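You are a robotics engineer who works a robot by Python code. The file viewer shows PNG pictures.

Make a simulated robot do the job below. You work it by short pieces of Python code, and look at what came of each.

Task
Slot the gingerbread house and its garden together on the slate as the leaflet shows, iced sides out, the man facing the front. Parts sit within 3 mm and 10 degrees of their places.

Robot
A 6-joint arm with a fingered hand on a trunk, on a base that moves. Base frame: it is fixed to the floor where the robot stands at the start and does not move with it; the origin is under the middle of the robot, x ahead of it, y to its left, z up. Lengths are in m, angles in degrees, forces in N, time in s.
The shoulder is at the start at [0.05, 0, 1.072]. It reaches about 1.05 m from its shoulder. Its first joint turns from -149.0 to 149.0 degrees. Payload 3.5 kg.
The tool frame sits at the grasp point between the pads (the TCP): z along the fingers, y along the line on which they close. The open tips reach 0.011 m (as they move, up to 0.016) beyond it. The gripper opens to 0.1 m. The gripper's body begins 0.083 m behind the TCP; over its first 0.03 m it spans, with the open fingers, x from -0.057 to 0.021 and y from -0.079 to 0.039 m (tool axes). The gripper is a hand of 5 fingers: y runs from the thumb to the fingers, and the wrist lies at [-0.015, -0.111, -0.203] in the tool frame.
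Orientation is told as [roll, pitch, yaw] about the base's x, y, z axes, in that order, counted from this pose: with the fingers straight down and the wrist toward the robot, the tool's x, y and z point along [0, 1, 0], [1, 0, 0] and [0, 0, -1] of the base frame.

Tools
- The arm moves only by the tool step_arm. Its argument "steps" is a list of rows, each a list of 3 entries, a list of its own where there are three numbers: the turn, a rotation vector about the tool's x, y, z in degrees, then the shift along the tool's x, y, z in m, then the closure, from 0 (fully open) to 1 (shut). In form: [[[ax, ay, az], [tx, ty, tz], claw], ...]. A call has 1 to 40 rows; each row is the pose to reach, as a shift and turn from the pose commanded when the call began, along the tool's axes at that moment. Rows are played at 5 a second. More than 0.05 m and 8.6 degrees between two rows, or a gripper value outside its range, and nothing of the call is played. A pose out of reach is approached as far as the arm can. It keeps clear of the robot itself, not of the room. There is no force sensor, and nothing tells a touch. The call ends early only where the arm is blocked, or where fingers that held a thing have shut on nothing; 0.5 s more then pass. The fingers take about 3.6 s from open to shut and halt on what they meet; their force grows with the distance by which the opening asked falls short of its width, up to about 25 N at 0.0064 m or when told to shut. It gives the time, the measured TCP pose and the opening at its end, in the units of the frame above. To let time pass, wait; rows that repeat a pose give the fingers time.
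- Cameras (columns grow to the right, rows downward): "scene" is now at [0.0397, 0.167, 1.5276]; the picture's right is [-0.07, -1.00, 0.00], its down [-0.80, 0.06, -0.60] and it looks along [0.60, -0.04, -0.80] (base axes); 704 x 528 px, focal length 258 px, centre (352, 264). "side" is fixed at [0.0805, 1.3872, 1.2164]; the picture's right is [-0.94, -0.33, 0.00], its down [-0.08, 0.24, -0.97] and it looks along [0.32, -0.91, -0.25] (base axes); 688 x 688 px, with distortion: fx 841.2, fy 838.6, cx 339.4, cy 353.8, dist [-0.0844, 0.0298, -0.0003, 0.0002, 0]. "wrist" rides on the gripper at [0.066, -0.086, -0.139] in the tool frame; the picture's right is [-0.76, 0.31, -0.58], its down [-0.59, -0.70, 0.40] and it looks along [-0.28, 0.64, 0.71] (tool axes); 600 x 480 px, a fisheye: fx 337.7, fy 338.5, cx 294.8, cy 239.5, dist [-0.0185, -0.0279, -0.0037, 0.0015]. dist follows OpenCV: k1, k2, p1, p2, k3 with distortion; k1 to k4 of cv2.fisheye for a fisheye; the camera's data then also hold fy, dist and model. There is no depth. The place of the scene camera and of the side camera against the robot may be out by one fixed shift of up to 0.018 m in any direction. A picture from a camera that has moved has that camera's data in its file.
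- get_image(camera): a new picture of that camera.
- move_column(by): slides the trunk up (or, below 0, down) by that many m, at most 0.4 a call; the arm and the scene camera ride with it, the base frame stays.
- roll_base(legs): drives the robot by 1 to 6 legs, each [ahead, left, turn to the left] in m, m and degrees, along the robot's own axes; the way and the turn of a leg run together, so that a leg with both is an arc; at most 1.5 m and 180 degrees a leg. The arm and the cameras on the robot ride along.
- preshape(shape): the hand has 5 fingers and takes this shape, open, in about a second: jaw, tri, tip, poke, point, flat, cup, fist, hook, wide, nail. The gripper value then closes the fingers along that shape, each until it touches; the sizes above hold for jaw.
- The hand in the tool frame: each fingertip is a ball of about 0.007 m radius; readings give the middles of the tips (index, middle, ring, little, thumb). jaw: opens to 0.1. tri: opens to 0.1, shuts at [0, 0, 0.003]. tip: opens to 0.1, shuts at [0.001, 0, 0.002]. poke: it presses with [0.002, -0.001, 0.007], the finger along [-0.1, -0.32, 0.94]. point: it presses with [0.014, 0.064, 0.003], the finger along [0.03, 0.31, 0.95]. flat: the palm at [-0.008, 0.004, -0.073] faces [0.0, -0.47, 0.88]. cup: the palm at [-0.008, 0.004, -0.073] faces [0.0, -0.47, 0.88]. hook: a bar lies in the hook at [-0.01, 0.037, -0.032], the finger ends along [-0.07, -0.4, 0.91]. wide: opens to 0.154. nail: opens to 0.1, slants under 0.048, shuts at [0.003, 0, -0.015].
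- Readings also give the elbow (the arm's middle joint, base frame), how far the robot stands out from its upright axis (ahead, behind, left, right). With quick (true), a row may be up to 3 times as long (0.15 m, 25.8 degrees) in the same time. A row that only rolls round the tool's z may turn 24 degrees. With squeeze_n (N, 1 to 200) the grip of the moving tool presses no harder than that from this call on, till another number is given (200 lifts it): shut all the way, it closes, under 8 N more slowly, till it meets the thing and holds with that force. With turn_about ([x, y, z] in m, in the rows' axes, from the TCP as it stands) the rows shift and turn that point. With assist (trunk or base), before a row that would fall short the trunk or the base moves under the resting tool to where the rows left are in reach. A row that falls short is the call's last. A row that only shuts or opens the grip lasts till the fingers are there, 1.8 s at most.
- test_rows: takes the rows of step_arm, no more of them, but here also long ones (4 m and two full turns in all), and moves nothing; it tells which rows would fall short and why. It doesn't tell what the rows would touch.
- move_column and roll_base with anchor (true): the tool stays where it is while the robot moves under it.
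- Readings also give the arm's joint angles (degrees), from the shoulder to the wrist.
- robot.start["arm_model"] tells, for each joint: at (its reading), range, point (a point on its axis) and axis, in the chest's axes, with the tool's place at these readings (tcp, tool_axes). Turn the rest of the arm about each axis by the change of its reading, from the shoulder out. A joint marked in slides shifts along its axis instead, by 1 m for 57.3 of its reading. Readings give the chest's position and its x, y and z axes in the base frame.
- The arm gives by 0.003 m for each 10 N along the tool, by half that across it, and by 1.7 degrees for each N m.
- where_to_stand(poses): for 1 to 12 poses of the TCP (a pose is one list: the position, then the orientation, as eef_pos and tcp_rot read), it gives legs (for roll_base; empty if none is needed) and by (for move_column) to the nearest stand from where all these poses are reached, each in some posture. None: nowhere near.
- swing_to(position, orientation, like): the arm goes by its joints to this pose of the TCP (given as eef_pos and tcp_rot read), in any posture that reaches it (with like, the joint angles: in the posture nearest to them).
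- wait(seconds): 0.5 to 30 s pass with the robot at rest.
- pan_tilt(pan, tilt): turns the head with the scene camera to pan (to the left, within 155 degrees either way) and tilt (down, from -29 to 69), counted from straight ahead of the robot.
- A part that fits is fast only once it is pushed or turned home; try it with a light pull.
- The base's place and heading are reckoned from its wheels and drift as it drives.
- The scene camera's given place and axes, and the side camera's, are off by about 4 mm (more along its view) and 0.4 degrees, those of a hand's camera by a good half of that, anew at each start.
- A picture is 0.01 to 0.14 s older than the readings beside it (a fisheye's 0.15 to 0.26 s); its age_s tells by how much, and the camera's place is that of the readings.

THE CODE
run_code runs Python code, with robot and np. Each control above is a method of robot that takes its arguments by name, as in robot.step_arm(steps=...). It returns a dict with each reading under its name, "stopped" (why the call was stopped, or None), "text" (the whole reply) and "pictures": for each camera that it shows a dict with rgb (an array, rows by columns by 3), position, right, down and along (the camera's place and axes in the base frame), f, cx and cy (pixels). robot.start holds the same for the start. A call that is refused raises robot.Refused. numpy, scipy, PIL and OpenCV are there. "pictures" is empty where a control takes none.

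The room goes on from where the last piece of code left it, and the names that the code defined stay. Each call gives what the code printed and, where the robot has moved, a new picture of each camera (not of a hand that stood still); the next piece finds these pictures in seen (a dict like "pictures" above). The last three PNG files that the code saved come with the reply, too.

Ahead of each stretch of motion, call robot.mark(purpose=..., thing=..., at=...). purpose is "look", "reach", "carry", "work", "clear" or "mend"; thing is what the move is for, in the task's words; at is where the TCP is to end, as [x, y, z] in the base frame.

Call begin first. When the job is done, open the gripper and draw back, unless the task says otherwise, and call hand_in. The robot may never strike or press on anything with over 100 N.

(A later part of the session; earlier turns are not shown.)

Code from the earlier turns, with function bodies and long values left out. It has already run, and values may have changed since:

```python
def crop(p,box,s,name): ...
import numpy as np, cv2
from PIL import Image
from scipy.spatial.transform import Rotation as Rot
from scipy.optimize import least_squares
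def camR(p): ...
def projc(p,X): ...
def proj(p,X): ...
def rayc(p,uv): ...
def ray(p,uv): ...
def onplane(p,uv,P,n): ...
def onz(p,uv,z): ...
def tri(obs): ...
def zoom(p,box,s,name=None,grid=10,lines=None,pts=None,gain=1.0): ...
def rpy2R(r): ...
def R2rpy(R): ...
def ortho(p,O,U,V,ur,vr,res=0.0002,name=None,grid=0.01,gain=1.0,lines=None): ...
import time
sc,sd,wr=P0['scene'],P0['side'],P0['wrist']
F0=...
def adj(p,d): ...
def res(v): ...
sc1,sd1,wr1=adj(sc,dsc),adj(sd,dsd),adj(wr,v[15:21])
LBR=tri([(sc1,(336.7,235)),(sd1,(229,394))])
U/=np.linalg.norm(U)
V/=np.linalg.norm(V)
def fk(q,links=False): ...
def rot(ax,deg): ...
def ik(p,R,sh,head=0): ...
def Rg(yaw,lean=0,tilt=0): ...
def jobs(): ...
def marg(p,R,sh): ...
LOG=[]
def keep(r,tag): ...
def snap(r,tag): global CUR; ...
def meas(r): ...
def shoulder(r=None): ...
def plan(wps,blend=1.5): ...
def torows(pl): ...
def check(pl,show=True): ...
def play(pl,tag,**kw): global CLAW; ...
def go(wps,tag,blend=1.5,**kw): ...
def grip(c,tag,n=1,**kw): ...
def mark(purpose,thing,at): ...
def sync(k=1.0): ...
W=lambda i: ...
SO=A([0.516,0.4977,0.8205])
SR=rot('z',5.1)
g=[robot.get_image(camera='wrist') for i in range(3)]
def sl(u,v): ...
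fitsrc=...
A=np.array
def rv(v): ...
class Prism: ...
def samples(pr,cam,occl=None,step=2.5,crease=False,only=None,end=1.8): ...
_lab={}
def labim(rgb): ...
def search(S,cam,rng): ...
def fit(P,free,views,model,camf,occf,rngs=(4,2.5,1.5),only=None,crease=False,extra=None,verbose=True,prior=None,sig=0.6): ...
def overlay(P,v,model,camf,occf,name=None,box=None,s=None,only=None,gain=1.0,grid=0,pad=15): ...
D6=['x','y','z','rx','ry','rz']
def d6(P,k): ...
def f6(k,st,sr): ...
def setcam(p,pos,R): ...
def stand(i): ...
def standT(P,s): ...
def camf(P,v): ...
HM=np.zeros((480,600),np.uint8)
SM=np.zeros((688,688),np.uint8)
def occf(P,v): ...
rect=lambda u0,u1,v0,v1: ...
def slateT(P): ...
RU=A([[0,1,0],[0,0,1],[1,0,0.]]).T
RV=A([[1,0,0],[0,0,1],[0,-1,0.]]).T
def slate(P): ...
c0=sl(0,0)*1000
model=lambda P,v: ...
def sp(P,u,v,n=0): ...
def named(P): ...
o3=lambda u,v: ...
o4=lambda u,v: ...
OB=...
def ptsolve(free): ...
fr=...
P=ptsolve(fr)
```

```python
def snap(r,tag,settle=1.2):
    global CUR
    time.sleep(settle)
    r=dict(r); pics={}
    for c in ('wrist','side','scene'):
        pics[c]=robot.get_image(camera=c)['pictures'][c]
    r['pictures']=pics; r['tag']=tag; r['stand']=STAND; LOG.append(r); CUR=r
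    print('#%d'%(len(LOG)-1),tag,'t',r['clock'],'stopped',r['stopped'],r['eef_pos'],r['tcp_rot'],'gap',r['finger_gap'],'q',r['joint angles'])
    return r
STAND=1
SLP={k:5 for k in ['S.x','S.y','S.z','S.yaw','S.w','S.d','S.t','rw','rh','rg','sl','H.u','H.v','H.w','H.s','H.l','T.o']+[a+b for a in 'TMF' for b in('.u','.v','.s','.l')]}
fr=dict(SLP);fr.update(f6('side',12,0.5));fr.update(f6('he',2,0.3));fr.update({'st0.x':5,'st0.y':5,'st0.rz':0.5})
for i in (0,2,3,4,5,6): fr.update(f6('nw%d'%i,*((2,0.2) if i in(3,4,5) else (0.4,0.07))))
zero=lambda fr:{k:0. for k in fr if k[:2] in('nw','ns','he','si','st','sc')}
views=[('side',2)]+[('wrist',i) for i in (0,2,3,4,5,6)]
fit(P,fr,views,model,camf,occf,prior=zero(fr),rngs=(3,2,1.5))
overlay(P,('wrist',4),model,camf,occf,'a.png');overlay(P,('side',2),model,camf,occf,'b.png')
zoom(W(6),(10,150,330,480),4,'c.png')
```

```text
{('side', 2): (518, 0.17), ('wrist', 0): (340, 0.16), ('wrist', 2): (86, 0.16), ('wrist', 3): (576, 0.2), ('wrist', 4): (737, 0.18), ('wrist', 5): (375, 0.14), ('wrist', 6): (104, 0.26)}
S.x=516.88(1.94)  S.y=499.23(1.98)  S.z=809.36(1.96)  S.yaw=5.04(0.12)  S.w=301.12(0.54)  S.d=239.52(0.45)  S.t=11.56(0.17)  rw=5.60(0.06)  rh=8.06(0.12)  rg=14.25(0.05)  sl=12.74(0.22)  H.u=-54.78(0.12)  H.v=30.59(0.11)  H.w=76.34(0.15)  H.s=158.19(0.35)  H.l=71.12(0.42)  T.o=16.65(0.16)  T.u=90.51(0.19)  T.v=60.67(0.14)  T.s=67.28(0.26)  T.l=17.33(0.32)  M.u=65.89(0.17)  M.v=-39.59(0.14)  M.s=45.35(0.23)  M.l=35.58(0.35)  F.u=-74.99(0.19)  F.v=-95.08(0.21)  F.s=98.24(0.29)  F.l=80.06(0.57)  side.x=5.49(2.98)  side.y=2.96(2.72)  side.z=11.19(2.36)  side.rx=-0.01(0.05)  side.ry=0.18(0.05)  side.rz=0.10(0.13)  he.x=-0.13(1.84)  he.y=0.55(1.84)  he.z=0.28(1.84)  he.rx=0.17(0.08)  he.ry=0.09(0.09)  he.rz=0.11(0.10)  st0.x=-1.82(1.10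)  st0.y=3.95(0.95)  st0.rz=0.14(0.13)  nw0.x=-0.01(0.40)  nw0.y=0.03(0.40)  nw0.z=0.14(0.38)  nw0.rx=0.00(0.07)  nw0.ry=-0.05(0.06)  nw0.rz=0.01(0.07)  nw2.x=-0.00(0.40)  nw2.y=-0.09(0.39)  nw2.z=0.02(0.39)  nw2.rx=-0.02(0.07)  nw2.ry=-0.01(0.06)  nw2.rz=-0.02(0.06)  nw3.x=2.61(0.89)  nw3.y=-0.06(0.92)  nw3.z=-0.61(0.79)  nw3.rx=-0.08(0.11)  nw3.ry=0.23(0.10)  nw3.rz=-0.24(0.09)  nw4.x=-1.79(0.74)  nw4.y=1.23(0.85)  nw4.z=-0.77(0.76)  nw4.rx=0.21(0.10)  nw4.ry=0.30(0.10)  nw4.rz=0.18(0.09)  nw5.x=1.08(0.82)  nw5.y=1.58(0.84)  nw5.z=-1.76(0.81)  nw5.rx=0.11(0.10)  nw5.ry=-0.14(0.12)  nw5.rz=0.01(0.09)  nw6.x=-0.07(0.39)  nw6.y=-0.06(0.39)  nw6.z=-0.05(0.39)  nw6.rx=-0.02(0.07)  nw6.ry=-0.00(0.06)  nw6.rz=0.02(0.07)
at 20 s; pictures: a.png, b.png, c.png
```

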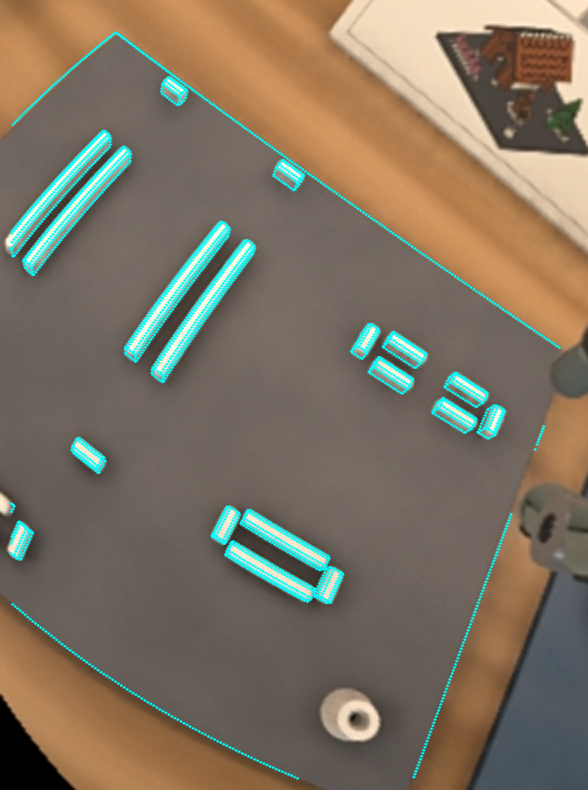

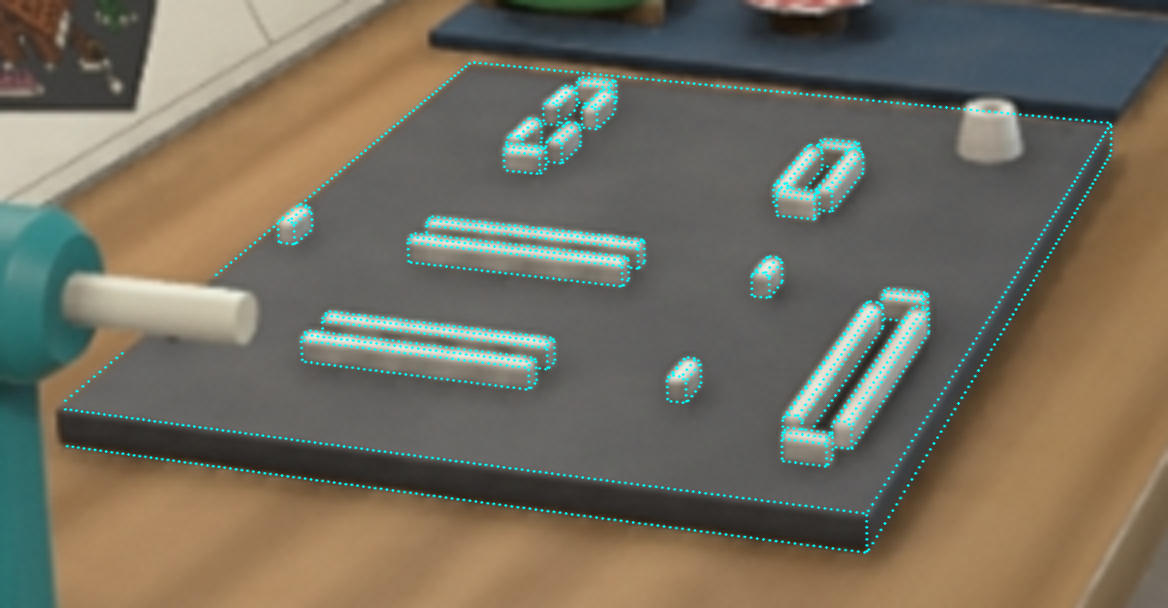

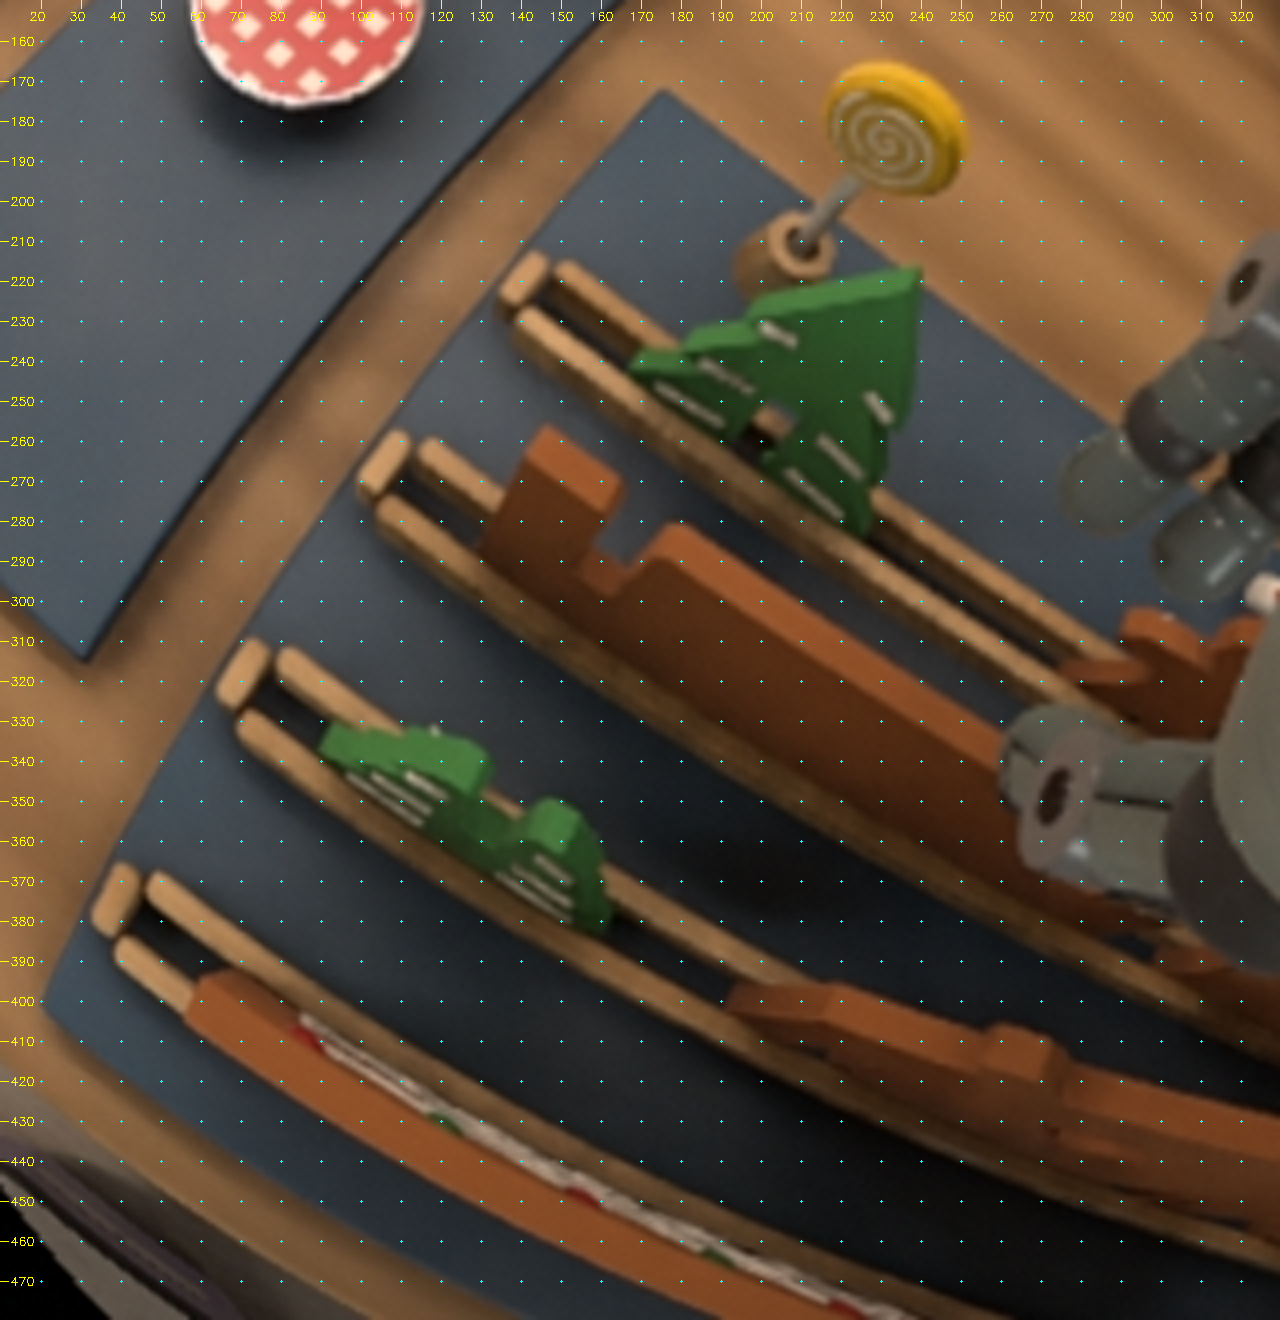

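```python
C=lambda k,i:camf(P,(k,i))
for nm,a,b in [('BL',(175.3,171.7),(281,403.8)),('FL',(20.3,402),(432,418.5)),('s4',(140,219),(322.7,400.7)),('s3',(106,265),(352.5,403.3)),('s2',(70.5,318),(383,406.3)),('s1',(38.7,374),(414,409.3)),
  ('wall1L',(144,260),(357,368.3)),('roof1L',(58,398.5),(418.6,358.8)),('treeB',(238,219.5),(333.5,345.7)),('g1 shoulder',(218,400),(399.7,361)),('lolli',(233.5,182),(304.8,359))]:
    print(nm,*tri([(C('wrist',6),a),(C('side',2),b)]))
KR=rot('z',2.3-90)
O=A([0.485,0.003,0.807])
ims=[]
for v_ in (8.5,57,-39):
    ims.append(ortho(C('wrist',6),O+KR[:,1]*v_/1000-KR[:,1]*0.003,KR[:,0],[0,0,1],(-0.18,0.18),(-0.005,0.105),0.00025,gain=1.4))
Image.fromarray(np.vstack(ims)).save('a.png')
ims=[]
for v_ in (8.5,57,-39,-87):
    ims.append(ortho(sc1,O+A([0,0,0.0036])+KR[:,1]*v_/1000-KR[:,1]*0.003,KR[:,0],[0,0,1],(-0.18,0.18),(-0.005,0.105),0.0003,gain=1.4))
Image.fromarray(np.vstack(ims)).save('b.png')
```

```text
BL [0.6085 0.1992 0.8077] [-0.1608  0.251  -0.3841 -0.3305]
FL [0.36   0.1883 0.8077] [ 0.0768 -0.1353  0.2729 -0.0287]
s4 [0.5391 0.1914 0.818 ] [-0.0784  0.1331 -0.2592 -0.1563]
s3 [0.4894 0.1887 0.8181] [-0.0207  0.0374 -0.0824 -0.0329]
s2 [0.4396 0.1866 0.818 ] [ 0.0048 -0.0091  0.0212  0.0042]
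s1 [0.3901 0.1845 0.818 ] [ 0.0172 -0.032   0.0724  0.0001]
wall1L [0.4904 0.1644 0.8693] [-0.0063  0.0116 -0.0307 -0.0146]
roof1L [0.3909 0.1607 0.8931] [ 0.0141 -0.0297  0.0942 -0.0038]
treeB [0.5418 0.1322 0.8944] [ 0.0116 -0.0185  0.0429  0.0355]
g1 shoulder [0.4436 0.0795 0.8643] [-0.0119  0.0417 -0.1095 -0.0142]
lolli [0.5859 0.1492 0.8721] [-0.0173  0.0257 -0.047  -0.0464]
at 20 s; pictures: a.png, b.png
```

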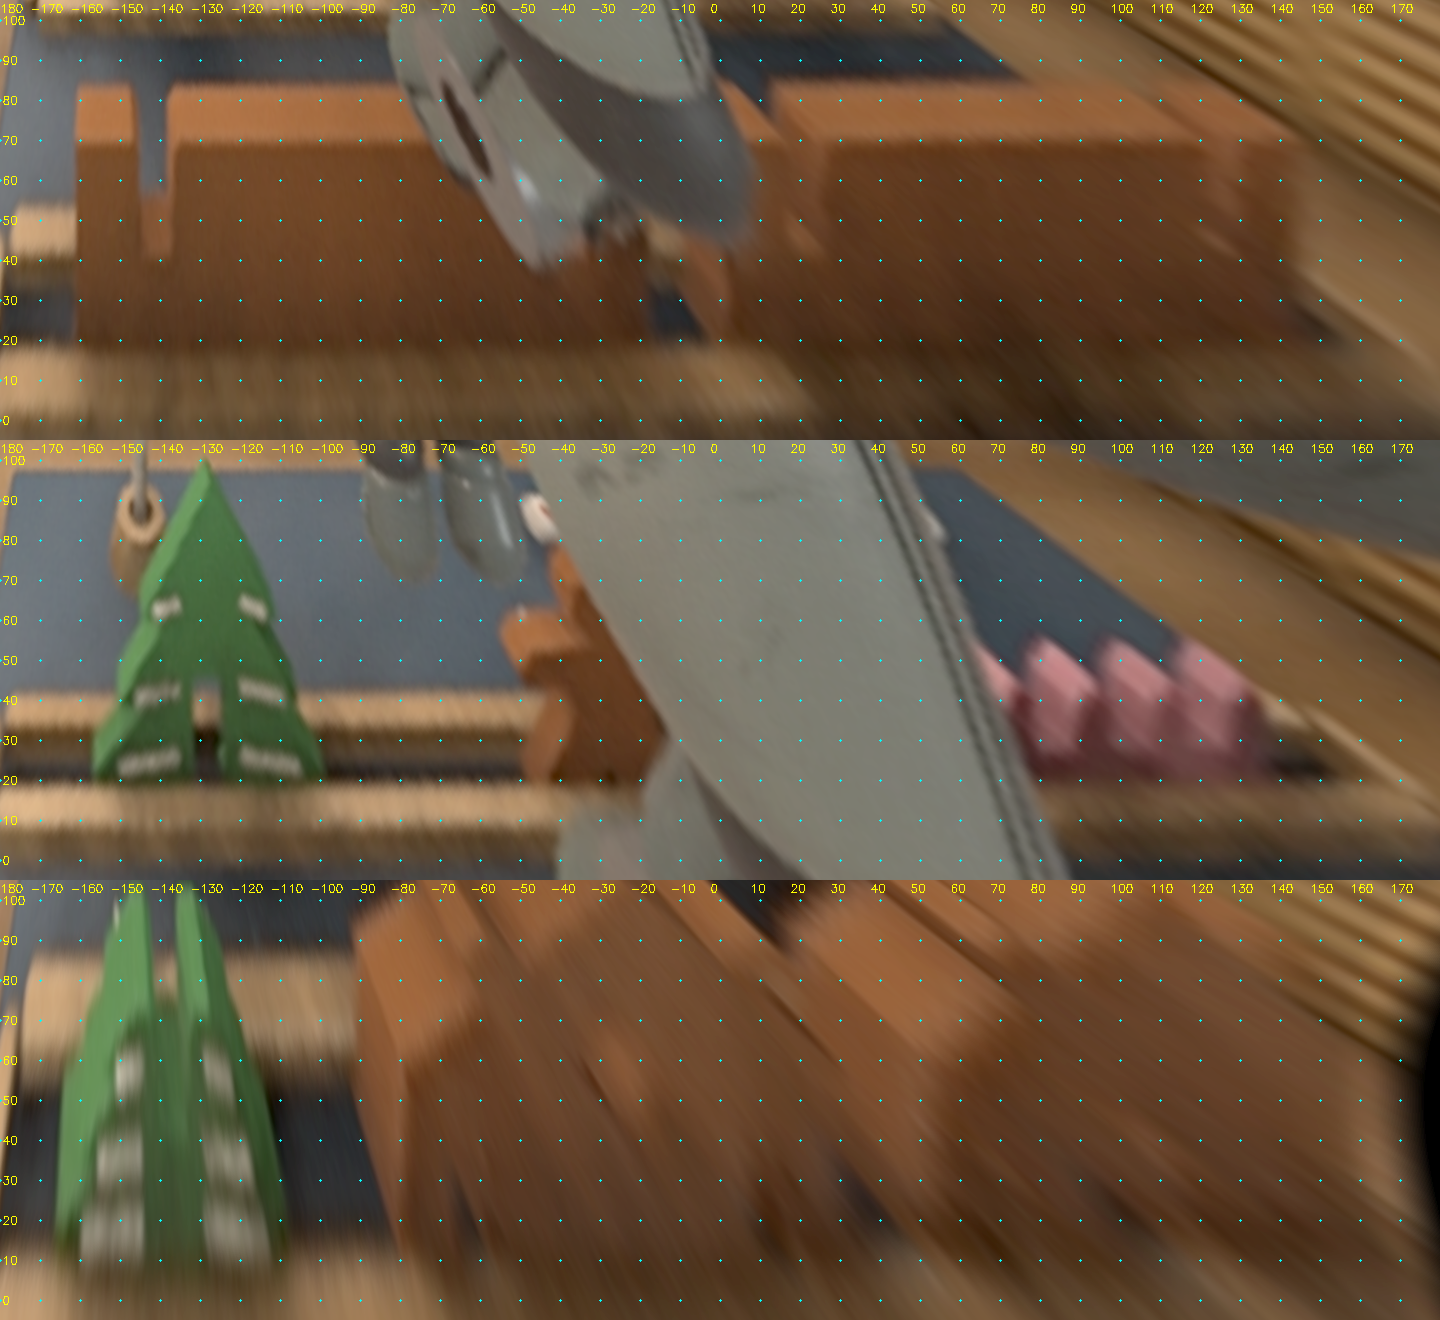

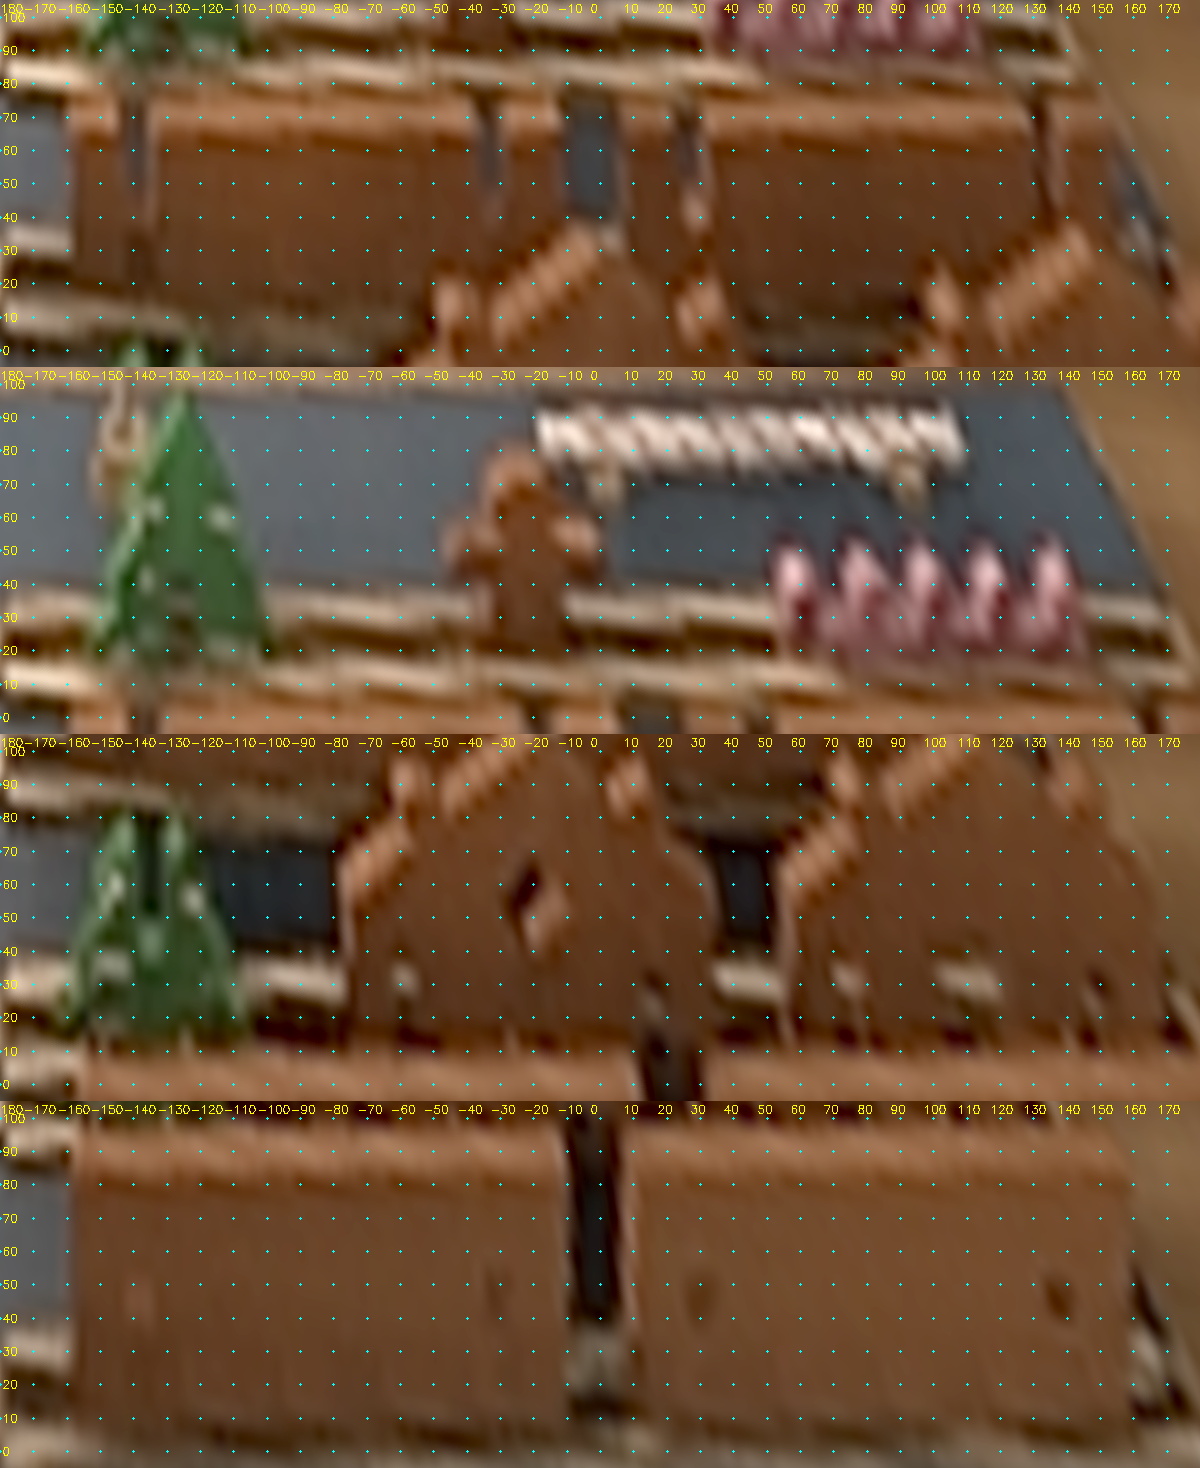

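```python
def mirror(half):   # right half from the bottom centre up, anticlockwise
    h=[tuple(map(float,p)) for p in half]; return A(h+[(-x,y) for x,y in h[::-1] if x!=0])/1000
def shape(P,k):
    if k=='wall':
        L,H,s,w,d=P['w.L']/2,P['w.H'],P['w.s']/2,P['slot']/2,P['w.d'];f=1.2
        return [mirror([(L,0),(L,H),(s+w+f,H),(s+w,H-3),(s+w,d),(s-w,d),(s-w,H-3),(s-w-f,H)])]
    if k in('gB','gF'):
        L,H,a,s,w,d=P['g.L']/2,P['g.H'],np.radians(P['g.a']),P['g.s']/2,P['slot']/2,P['g.d'];f=1.2
        e=A([np.cos(a),-np.sin(a)]);n=A([np.sin(a),np.cos(a)]);T=A([0,H]);ps,pw,ph=P['p.s'],P['p.w']/2,P['p.h'];pt=P.get('p.t',0)
        half=[(s-w-f,0),(s-w,3),(s-w,d),(s+w,d),(s+w,3),(s+w+f,0),(L,0),(L,H-L*np.tan(a)),T+e*(ps+pw),T+e*(ps+pw-pt)+n*ph,T+e*(ps-pw+pt)+n*ph,T+e*(ps-pw),(0,H)]
        if k=='gB': c,r=P['win.v'],P['win.r'];return [mirror(half),A([(0,c-r),(-r,c),(0,c+r),(r,c)])/1000]
        dw,dh=P['door.w']/2,P['door.h'];return [mirror([(0,dh),(dw*.7,dh-dw*.3),(dw,dh-dw),(dw,0)]+half)]
    if k=='roof':
        L,H,s,w,v,h=P['r.L']/2,P['r.H'],P['r.s']/2,P['r.w']/2,P['r.v'],P['r.h']/2
        return [rect(-L,L,0,H)]+[rect(t*s-w,t*s+w,v-h,v+h)[::-1] for t in(-1,1)]
    if k in('tA','tB'):
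        w=P['t.slot']/2;side=[(P['t.u0'],0),(P['t.u0'],P['t.v0']),(P['t.u1'],P['t.v1']),(P['t.u2'],P['t.v1']),(P['t.u3'],P['t.v2']),(P['t.u4'],P['t.v2'])]
        if k=='tB': return [mirror([(w,P['tB.d']),(w,3),(w+1.2,0)]+side+[(0,P['tB.H'])])]
        H=P['tA.H'];return [mirror(side+[(P['tA.u'],H),(w+1.2,H),(w,H-3),(w,P['tA.d'])])]
P.update({'th':6.5,'slot':8,'w.L':150,'w.H':62,'w.s':108,'w.d':31,'g.L':112,'g.H':100,'g.a':38,'g.s':76,'g.d':31,'p.s':41,'p.w':8,'p.h':8,'win.v':55,'win.r':10,'door.w':24,'door.h':36,
'r.L':150,'r.H':86,'r.s':108,'r.w':9,'r.v':44,'r.h':11,'t.slot':8,'t.u0':30,'t.v0':10,'t.u1':20,'t.v1':33,'t.u2':23,'t.u3':13,'t.v2':55,'t.u4':16,'tB.d':34,'tB.H':87,'tA.H':68,'tA.u':9,'tA.d':34,
'K.x':492.6,'K.y':5,'K.z':807.7,'K.yaw':2.55,'K.w':378,'K.d':249,'K.t':10,'K.v0':-94.3,'K.dv':49.7,'K.g':14.2,'K.h':11,'K.l':360,'K.s':368})
def rackT(P): return A([P['K.x'],P['K.y'],P['K.z']])/1000,rot('z',P['K.yaw']-90)
def rack(P):
    o,R=rackT(P);pr={};w=P['rw']/2;h=P['K.h'];b=1.3
    pr['K:base']=Prism([rect(-P['K.w']/2,P['K.w']/2,-P['K.d']/2,P['K.d']/2)],P['K.t']/2000,o-R[:,2]*P['K.t']/2000,R)
    sec=[A([(-w,0),(w,0),(w,h-b),(w-b,h),(-w+b,h),(-w,h-b)])/1000]
    for i in range(4):
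        v=P['K.v0']+i*P['K.dv']
        for s in(-1,1):
            pr['K:%d'%len(pr)]=Prism(sec,P['K.l']/2000,o+R@A([0,v+s*P['K.g']/2,0])/1000,R@RU,w=0.3)
            pr['K:%d'%len(pr)]=Prism(sec,P['sl']/2000,o+R@A([s*P['K.s']/2,v,0])/1000,R@RV)
    return pr
KIND={'w1':'wall','w2':'wall','gB':'gB','gF':'gF','r1':'roof','r2':'roof','tA':'tA','tB':'tB'}
# part frame: u along, v up, n out of the plain (thumb) side
ST={k:[(0,'rack',(u,row))] for k,(u,row) in {'w1':(-84.5,2),'w2':(84.5,2),'gB':(-20,1),'gF':(112,1),'r1':(-85,0),'r2':(85,0),'tA':(-135,1),'tB':(-125,3)}.items()}
_c=[(meas(LOG[i])[1].T@(W(i)['position']-meas(LOG[i])[0]),meas(LOG[i])[1].T@camR(W(i))) for i in (0,2,3,4,5,6)]
CTp=np.mean([c[0] for c in _c],0);CTR=Rot.from_matrix(A([c[1] for c in _c])).mean().as_matrix();print(CTp)
def toolT(P,i):
    p=W(i);ts,Rs=standT(P,stand(i));tn,Rn=d6(P,'nw%d'%i);R=Rs@Rn@camR(p)@CTR.T
    return Rs@(p['position']+tn)+ts-R@CTp,R
def state(k,i): return [s for s in ST[k] if s[0]<=i][-1]
def key(k,i=10**6): return '%s@%d'%(k,state(k,i)[0])
def partT(P,k,i):
    i0,kind,nom=state(k,i)
    if kind=='rack': o,R=rackT(P);o=o+R@A([nom[0],P['K.v0']+nom[1]*P['K.dv'],0])/1000;R=R@RV
    else:
        o,R=toolT(P,i) if kind=='hand' else slateT(P); o=o+R@nom[0];R=R@nom[1]
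    t,Rd=d6(P,'%s@%d'%(k,i0));return o+R@t,R@Rd
def partprisms(P,k,o,R): return {k:Prism(shape(P,KIND[k]),P['th']/2000,o,R)}
USE=None
def model(P,v):
    pr={}
    if USE is None or 'S' in USE: pr.update(slate(P))
    if USE is None or 'K' in USE: pr.update(rack(P))
    for k in KIND:
        if USE is None or k in USE: pr.update(partprisms(P,k,*partT(P,k,v[1])))
    return pr
def FIT(fr,views,**kw):
    pri=zero(fr);pri.update(kw.pop('prior',{}));return fit(P,fr,views,model,camf,occf,prior=pri,**kw)
def OV(v,name,**kw): return overlay(P,v,model,camf,occf,name,**kw)
vs=[('side',2),('wrist',4),('wrist',5),('wrist',6)]
KP={k:3 for k in P if k.startswith('K.')}
FIT(KP,vs,only=['K'],rngs=(3,2,1.5))
fr={}
for k in KIND: fr.update({key(k)+'.x':5,key(k)+'.z':0.6,key(k)+'.rx':0.5,key(k)+'.ry':0.5})
RP=dict(fr)
FIT(fr,vs,only=list(KIND),rngs=(5,3,2))
OV(('wrist',6),'a.png',box=(10,150,470,480),s=3);OV(('side',2),'b.png',box=(270,300,480,430),s=7);OV(('wrist',5),'c.png',box=(200,300,500,480),s=4)
```

```text
[ 0.066  -0.0862 -0.1387]
{('side', 2): (332, 0.23), ('wrist', 4): (233, 0.38), ('wrist', 5): (437, 0.28), ('wrist', 6): (1179, 0.25)}
K.x=491.96(0.09)  K.y=4.45(0.17)  K.z=807.94(0.18)  K.yaw=2.36(0.02)  K.w=380.98(0.39)  K.d=249.95(0.20)  K.t=8.09(0.24)  K.v0=-94.85(0.11)  K.dv=50.40(0.04)  K.g=14.40(0.08)  K.h=9.41(0.19)  K.l=360.58(0.73)  K.s=369.56(0.37)
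{('side', 2): (264, 0.32), ('wrist', 4): (72, 0.62), ('wrist', 5): (128, 0.42), ('wrist', 6): (595, 0.26)}
w1@0.x=-0.98(0.09)  w1@0.z=0.22(0.19)  w1@0.rx=0.62(0.19)  w1@0.ry=-0.13(0.07)  w2@0.x=-0.87(0.52)  w2@0.z=0.39(0.33)  w2@0.rx=0.40(0.32)  w2@0.ry=-0.18(0.11)  gB@0.x=-0.71(0.24)  gB@0.z=0.50(0.16)  gB@0.rx=-0.18(0.12)  gB@0.ry=0.05(0.10)  gF@0.x=4.76(0.45)  gF@0.z=0.16(0.24)  gF@0.rx=0.02(0.17)  gF@0.ry=-0.34(0.20)  r1@0.x=-0.33(0.13)  r1@0.z=-0.44(0.07)  r1@0.rx=0.57(0.06)  r1@0.ry=-0.24(0.08)  r2@0.x=-1.02(3.45)  r2@0.z=0.13(0.48)  r2@0.rx=0.10(0.37)  r2@0.ry=-0.16(0.34)  tA@0.x=-0.52(0.12)  tA@0.z=-0.04(0.09)  tA@0.rx=0.32(0.13)  tA@0.ry=0.01(0.22)  tB@0.x=-0.65(0.08)  tB@0.z=0.94(0.18)  tB@0.rx=0.04(0.19)  tB@0.ry=-0.19(0.30)
at 20 s; pictures: a.png, b.png, c.png
```

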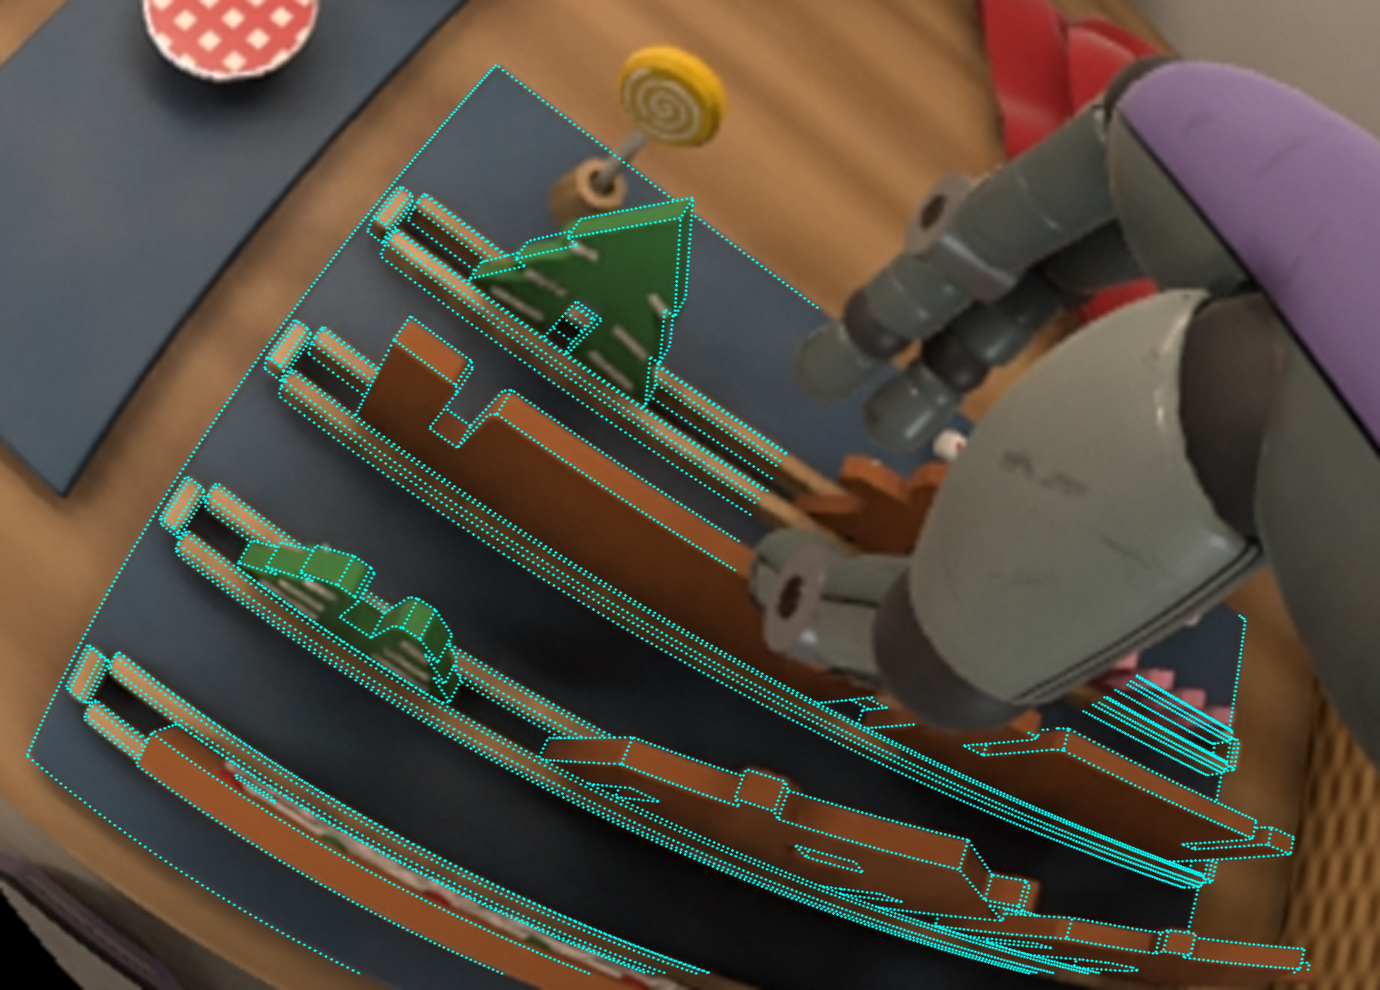

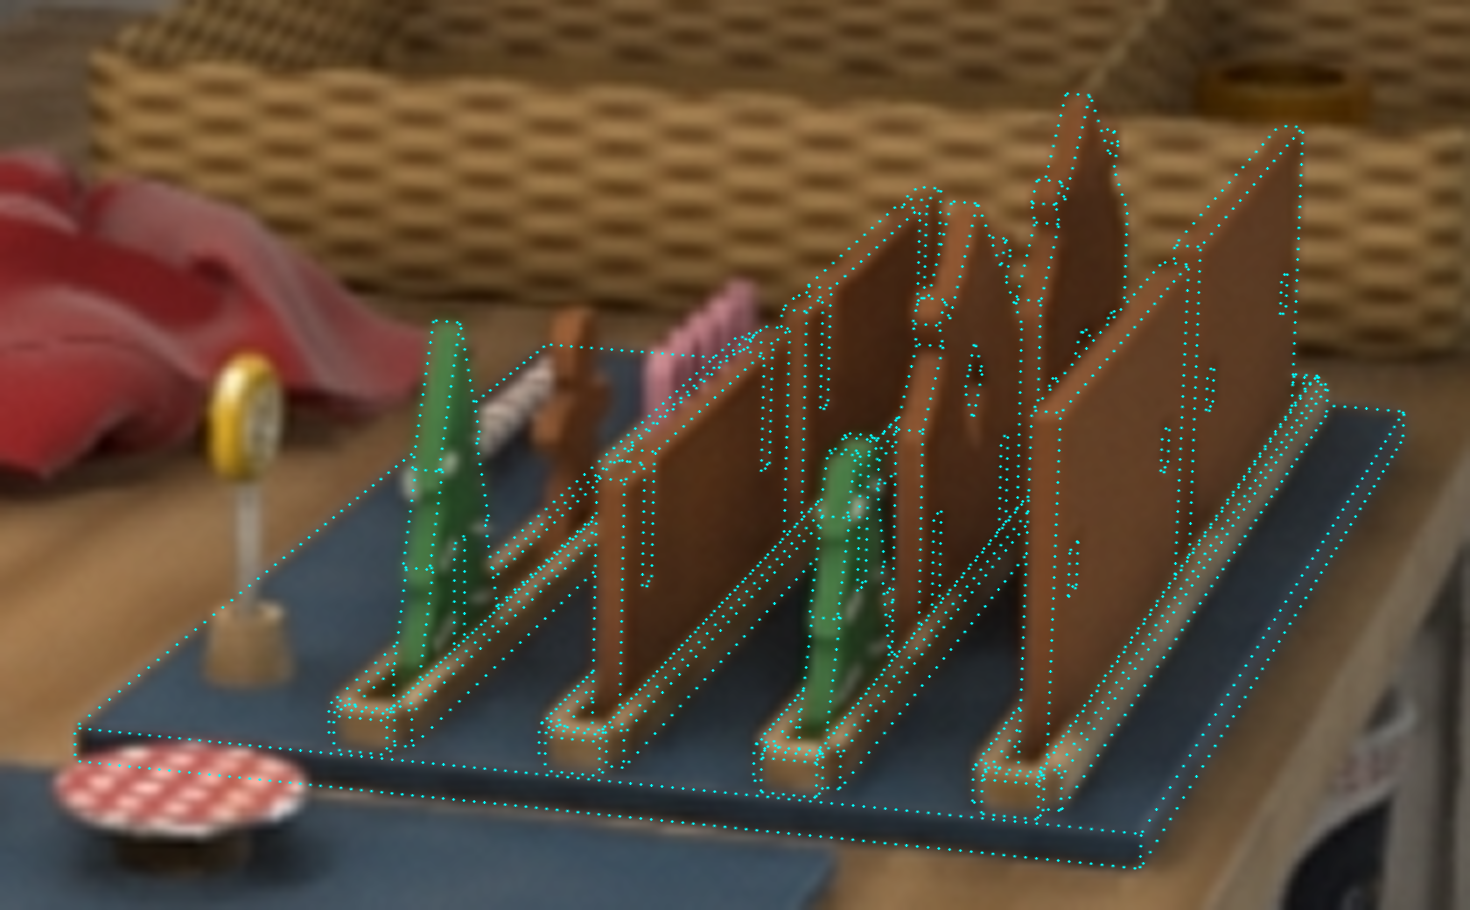

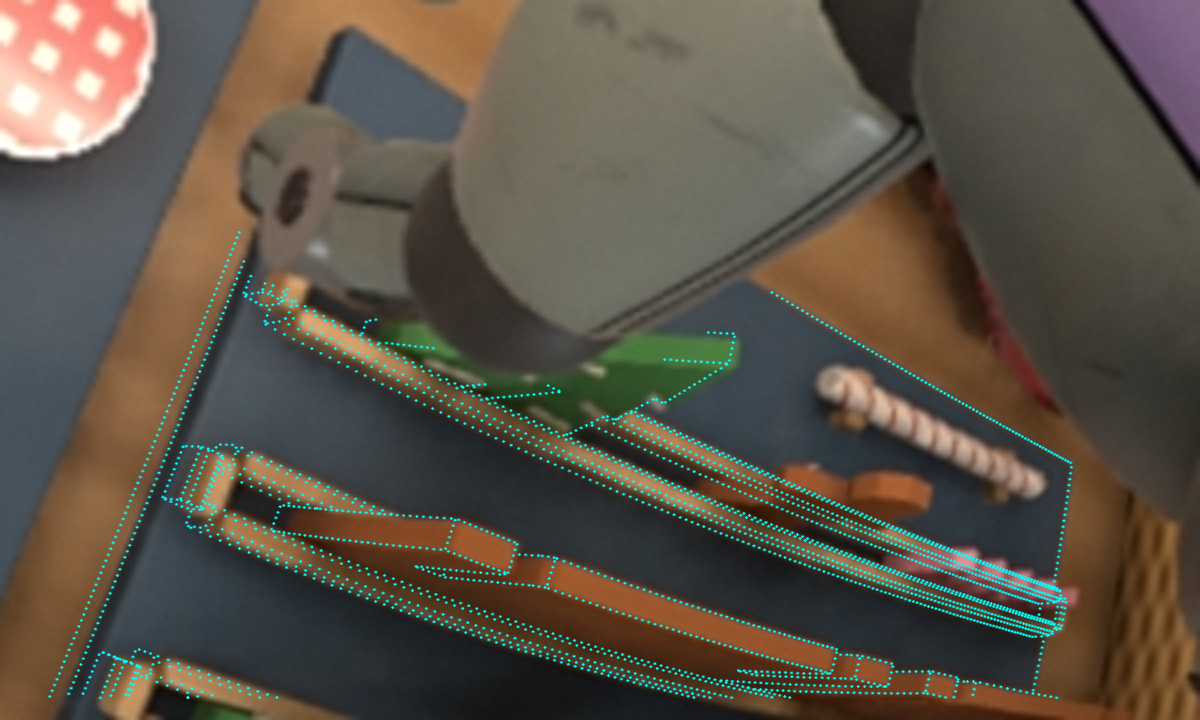

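```python
def tipsW(P,i): o,R=toolT(P,i);return A(LOG[i]['fingertips'])@R.T+o
def showtips(vl,name,js=(0,1,4)):
    ims=[]
    for v in vl:
        c=camf(P,v);T=tipsW(P,v[1]);L=[]
        for j in js:
            d=T[j]-c['position'];d/=np.linalg.norm(d);a=np.cross(d,[0,0,1]);a/=np.linalg.norm(a);b=np.cross(d,a);t=np.linspace(0,6.29,40)[:,None]
            L.append((proj(c,T[j]+0.0068*(a*np.cos(t)+b*np.sin(t))),(0,255,255)))
        m=proj(c,toolT(P,v[1])[0])[0].astype(int);h=60 if v[0]=='wrist' else 40
        ims.append(zoom(c,(m[0]-h,m[1]-h,m[0]+h,m[1]+h),240//h,lines=L,gain=1.3))
    Image.fromarray(np.hstack(ims)).save(name)
DIM={k:2 for k in P if k.split('.')[0] in('th','slot','w','g','p','win','door','r','t','tA','tB')}
fr={**SLP,**KP,**RP,**DIM};fr.update(f6('side',12,0.5));fr.update(f6('he',1.3,0.2));fr.update({'st0.x':5,'st0.y':5,'st0.rz':0.5})
for i in (0,2,3,4,5,6): fr.update(f6('nw%d'%i,*((2,0.2) if i in(3,4,5) else (0.5,0.07))))
t0=time.time()
FIT(fr,views,rngs=(4,3,2,1.5),crease=0.5);print(time.time()-t0)
OV(('wrist',5),'a.png',box=(200,300,500,480),s=4)
showtips([('wrist',6),('side',0),('side',3)],'b.png')
showtips([('side',4),('side',5),('side',6)],'c.png')
```

```text
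{('side', 2): (2116, 0.31), ('wrist', 0): (1147, 0.34), ('wrist', 2): (165, 0.18), ('wrist', 3): (1473, 0.28), ('wrist', 4): (1970, 0.31), ('wrist', 5): (1888, 0.32), ('wrist', 6): (3345, 0.3)}
S.x=514.55(1.28)  S.y=502.07(1.28)  S.z=811.10(1.24)  S.yaw=5.09(0.09)  S.w=299.83(0.45)  S.d=238.52(0.37)  S.t=11.37(0.11)  rw=5.99(0.04)  rh=7.83(0.08)  rg=14.18(0.04)  sl=13.12(0.15)  H.u=-54.72(0.10)  H.v=30.71(0.10)  H.w=76.09(0.13)  H.s=157.33(0.29)  H.l=70.62(0.38)  T.o=16.57(0.16)  T.u=90.00(0.17)  T.v=60.78(0.12)  T.s=66.98(0.22)  T.l=17.29(0.31)  M.u=65.52(0.14)  M.v=-39.22(0.11)  M.s=45.21(0.19)  M.l=35.52(0.33)  F.u=-74.58(0.15)  F.v=-94.16(0.16)  F.s=97.53(0.24)  F.l=79.04(0.41)  K.x=491.71(1.29)  K.y=4.91(1.29)  K.z=807.38(1.25)  K.yaw=2.41(0.09)  K.w=379.97(0.70)  K.d=249.96(0.41)  K.t=7.12(0.15)  K.v0=-94.89(0.18)  K.dv=50.52(0.09)  K.g=14.41(0.07)  K.h=8.34(0.15)  K.l=360.16(0.88)  K.s=370.15(0.70)  w1@0.x=-0.42(0.32)  w1@0.z=0.44(0.19)  w1@0.rx=0.08(0.20)  w1@0.ry=0.02(0.07)  w2@0.x=1.21(0.46)  w2@0.z=0.37(0.28)  w2@0.rx=0.20(0.27)  w2@0.ry=-0.07(0.10)  gB@0.x=0.21(0.39)  gB@0.z=0.24(0.15)  gB@0.rx=-0.08(0.11)  gB@0.ry=0.01(0.09)  gF@0.x=3.20(0.85)  gF@0.z=0.28(0.28)  gF@0.rx=0.02(0.18)  gF@0.ry=-0.09(0.18)  r1@0.x=0.01(0.75)  r1@0.z=-0.27(0.10)  r1@0.rx=0.09(0.08)  r1@0.ry=-0.12(0.08)  r2@0.x=-1.69(2.47)  r2@0.z=0.06(0.46)  r2@0.rx=0.01(0.34)  r2@0.ry=0.09(0.26)  tA@0.x=0.16(0.32)  tA@0.z=-0.10(0.18)  tA@0.rx=0.39(0.21)  tA@0.ry=-0.10(0.23)  tB@0.x=-0.09(0.29)  tB@0.z=0.97(0.19)  tB@0.rx=0.11(0.17)  tB@0.ry=0.01(0.26)  th=6.99(0.04)  slot=8.61(0.23)  w.L=149.68(0.51)  w.H=60.66(0.26)  w.s=107.94(0.49)  w.d=30.69(0.56)  g.L=111.43(0.64)  g.H=100.35(0.49)  g.a=40.17(0.35)  g.s=76.71(0.95)  g.d=30.47(1.71)  p.s=40.10(0.25)  p.w=8.79(0.33)  p.h=11.82(0.28)  win.v=52.92(1.25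)  win.r=11.82(1.28)  door.w=24.25(1.91)  door.h=35.91(1.99)  r.L=149.63(1.35)  r.H=85.31(0.38)  r.s=108.00(1.97)  r.w=9.19(1.97)  r.v=44.30(1.76)  r.h=10.76(1.94)  t.slot=8.51(0.22)  t.u0=30.49(0.21)  t.v0=9.30(0.87)  t.u1=17.58(0.77)  t.v1=29.46(0.37)  t.u2=23.38(0.19)  t.u3=11.68(0.42)  t.v2=51.23(0.36)  t.u4=17.78(0.16)  tB.d=34.24(0.68)  tB.H=86.66(0.36)  tA.H=67.86(0.56)  tA.u=9.38(0.26)  tA.d=33.58(1.20)  side.x=5.11(2.32)  side.y=1.18(2.06)  side.z=12.66(1.51)  side.rx=0.04(0.03)  side.ry=0.29(0.04)  side.rz=0.17(0.09)  he.x=0.16(1.16)  he.y=0.13(1.16)  he.z=0.28(1.16)  he.rx=0.15(0.06)  he.ry=-0.07(0.06)  he.rz=0.07(0.08)  st0.x=-1.63(1.02)  st0.y=5.12(0.94)  st0.rz=0.20(0.09)  nw0.x=-0.02(0.50)  nw0.y=0.05(0.50)  nw0.z=0.31(0.43)  nw0.rx=0.01(0.05)  nw0.ry=-0.05(0.05)  nw0.rz=0.01(0.07)  nw2.x=0.16(0.49)  nw2.y=-0.06(0.48)  nw2.z=0.23(0.48)  nw2.rx=-0.02(0.07)  nw2.ry=-0.07(0.06)  nw2.rz=-0.00(0.06)  nw3.x=1.12(0.80)  nw3.y=0.36(0.69)  nw3.z=-0.79(0.58)  nw3.rx=0.05(0.06)  nw3.ry=0.13(0.08)  nw3.rz=-0.05(0.06)  nw4.x=-3.57(0.61)  nw4.y=4.43(0.58)  nw4.z=-0.23(0.45)  nw4.rx=0.09(0.06)  nw4.ry=0.28(0.08)  nw4.rz=0.16(0.06)  nw5.x=0.37(0.52)  nw5.y=4.61(0.51)  nw5.z=-0.87(0.43)  nw5.rx=0.06(0.05)  nw5.ry=-0.01(0.07)  nw5.rz=0.10(0.06)  nw6.x=0.00(0.46)  nw6.y=-0.63(0.46)  nw6.z=-0.45(0.40)  nw6.rx=0.00(0.05)  nw6.ry=0.06(0.05)  nw6.rz=-0.02(0.06)
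10.794611692428589
at 20 s; pictures: a.png, b.png, c.png
```

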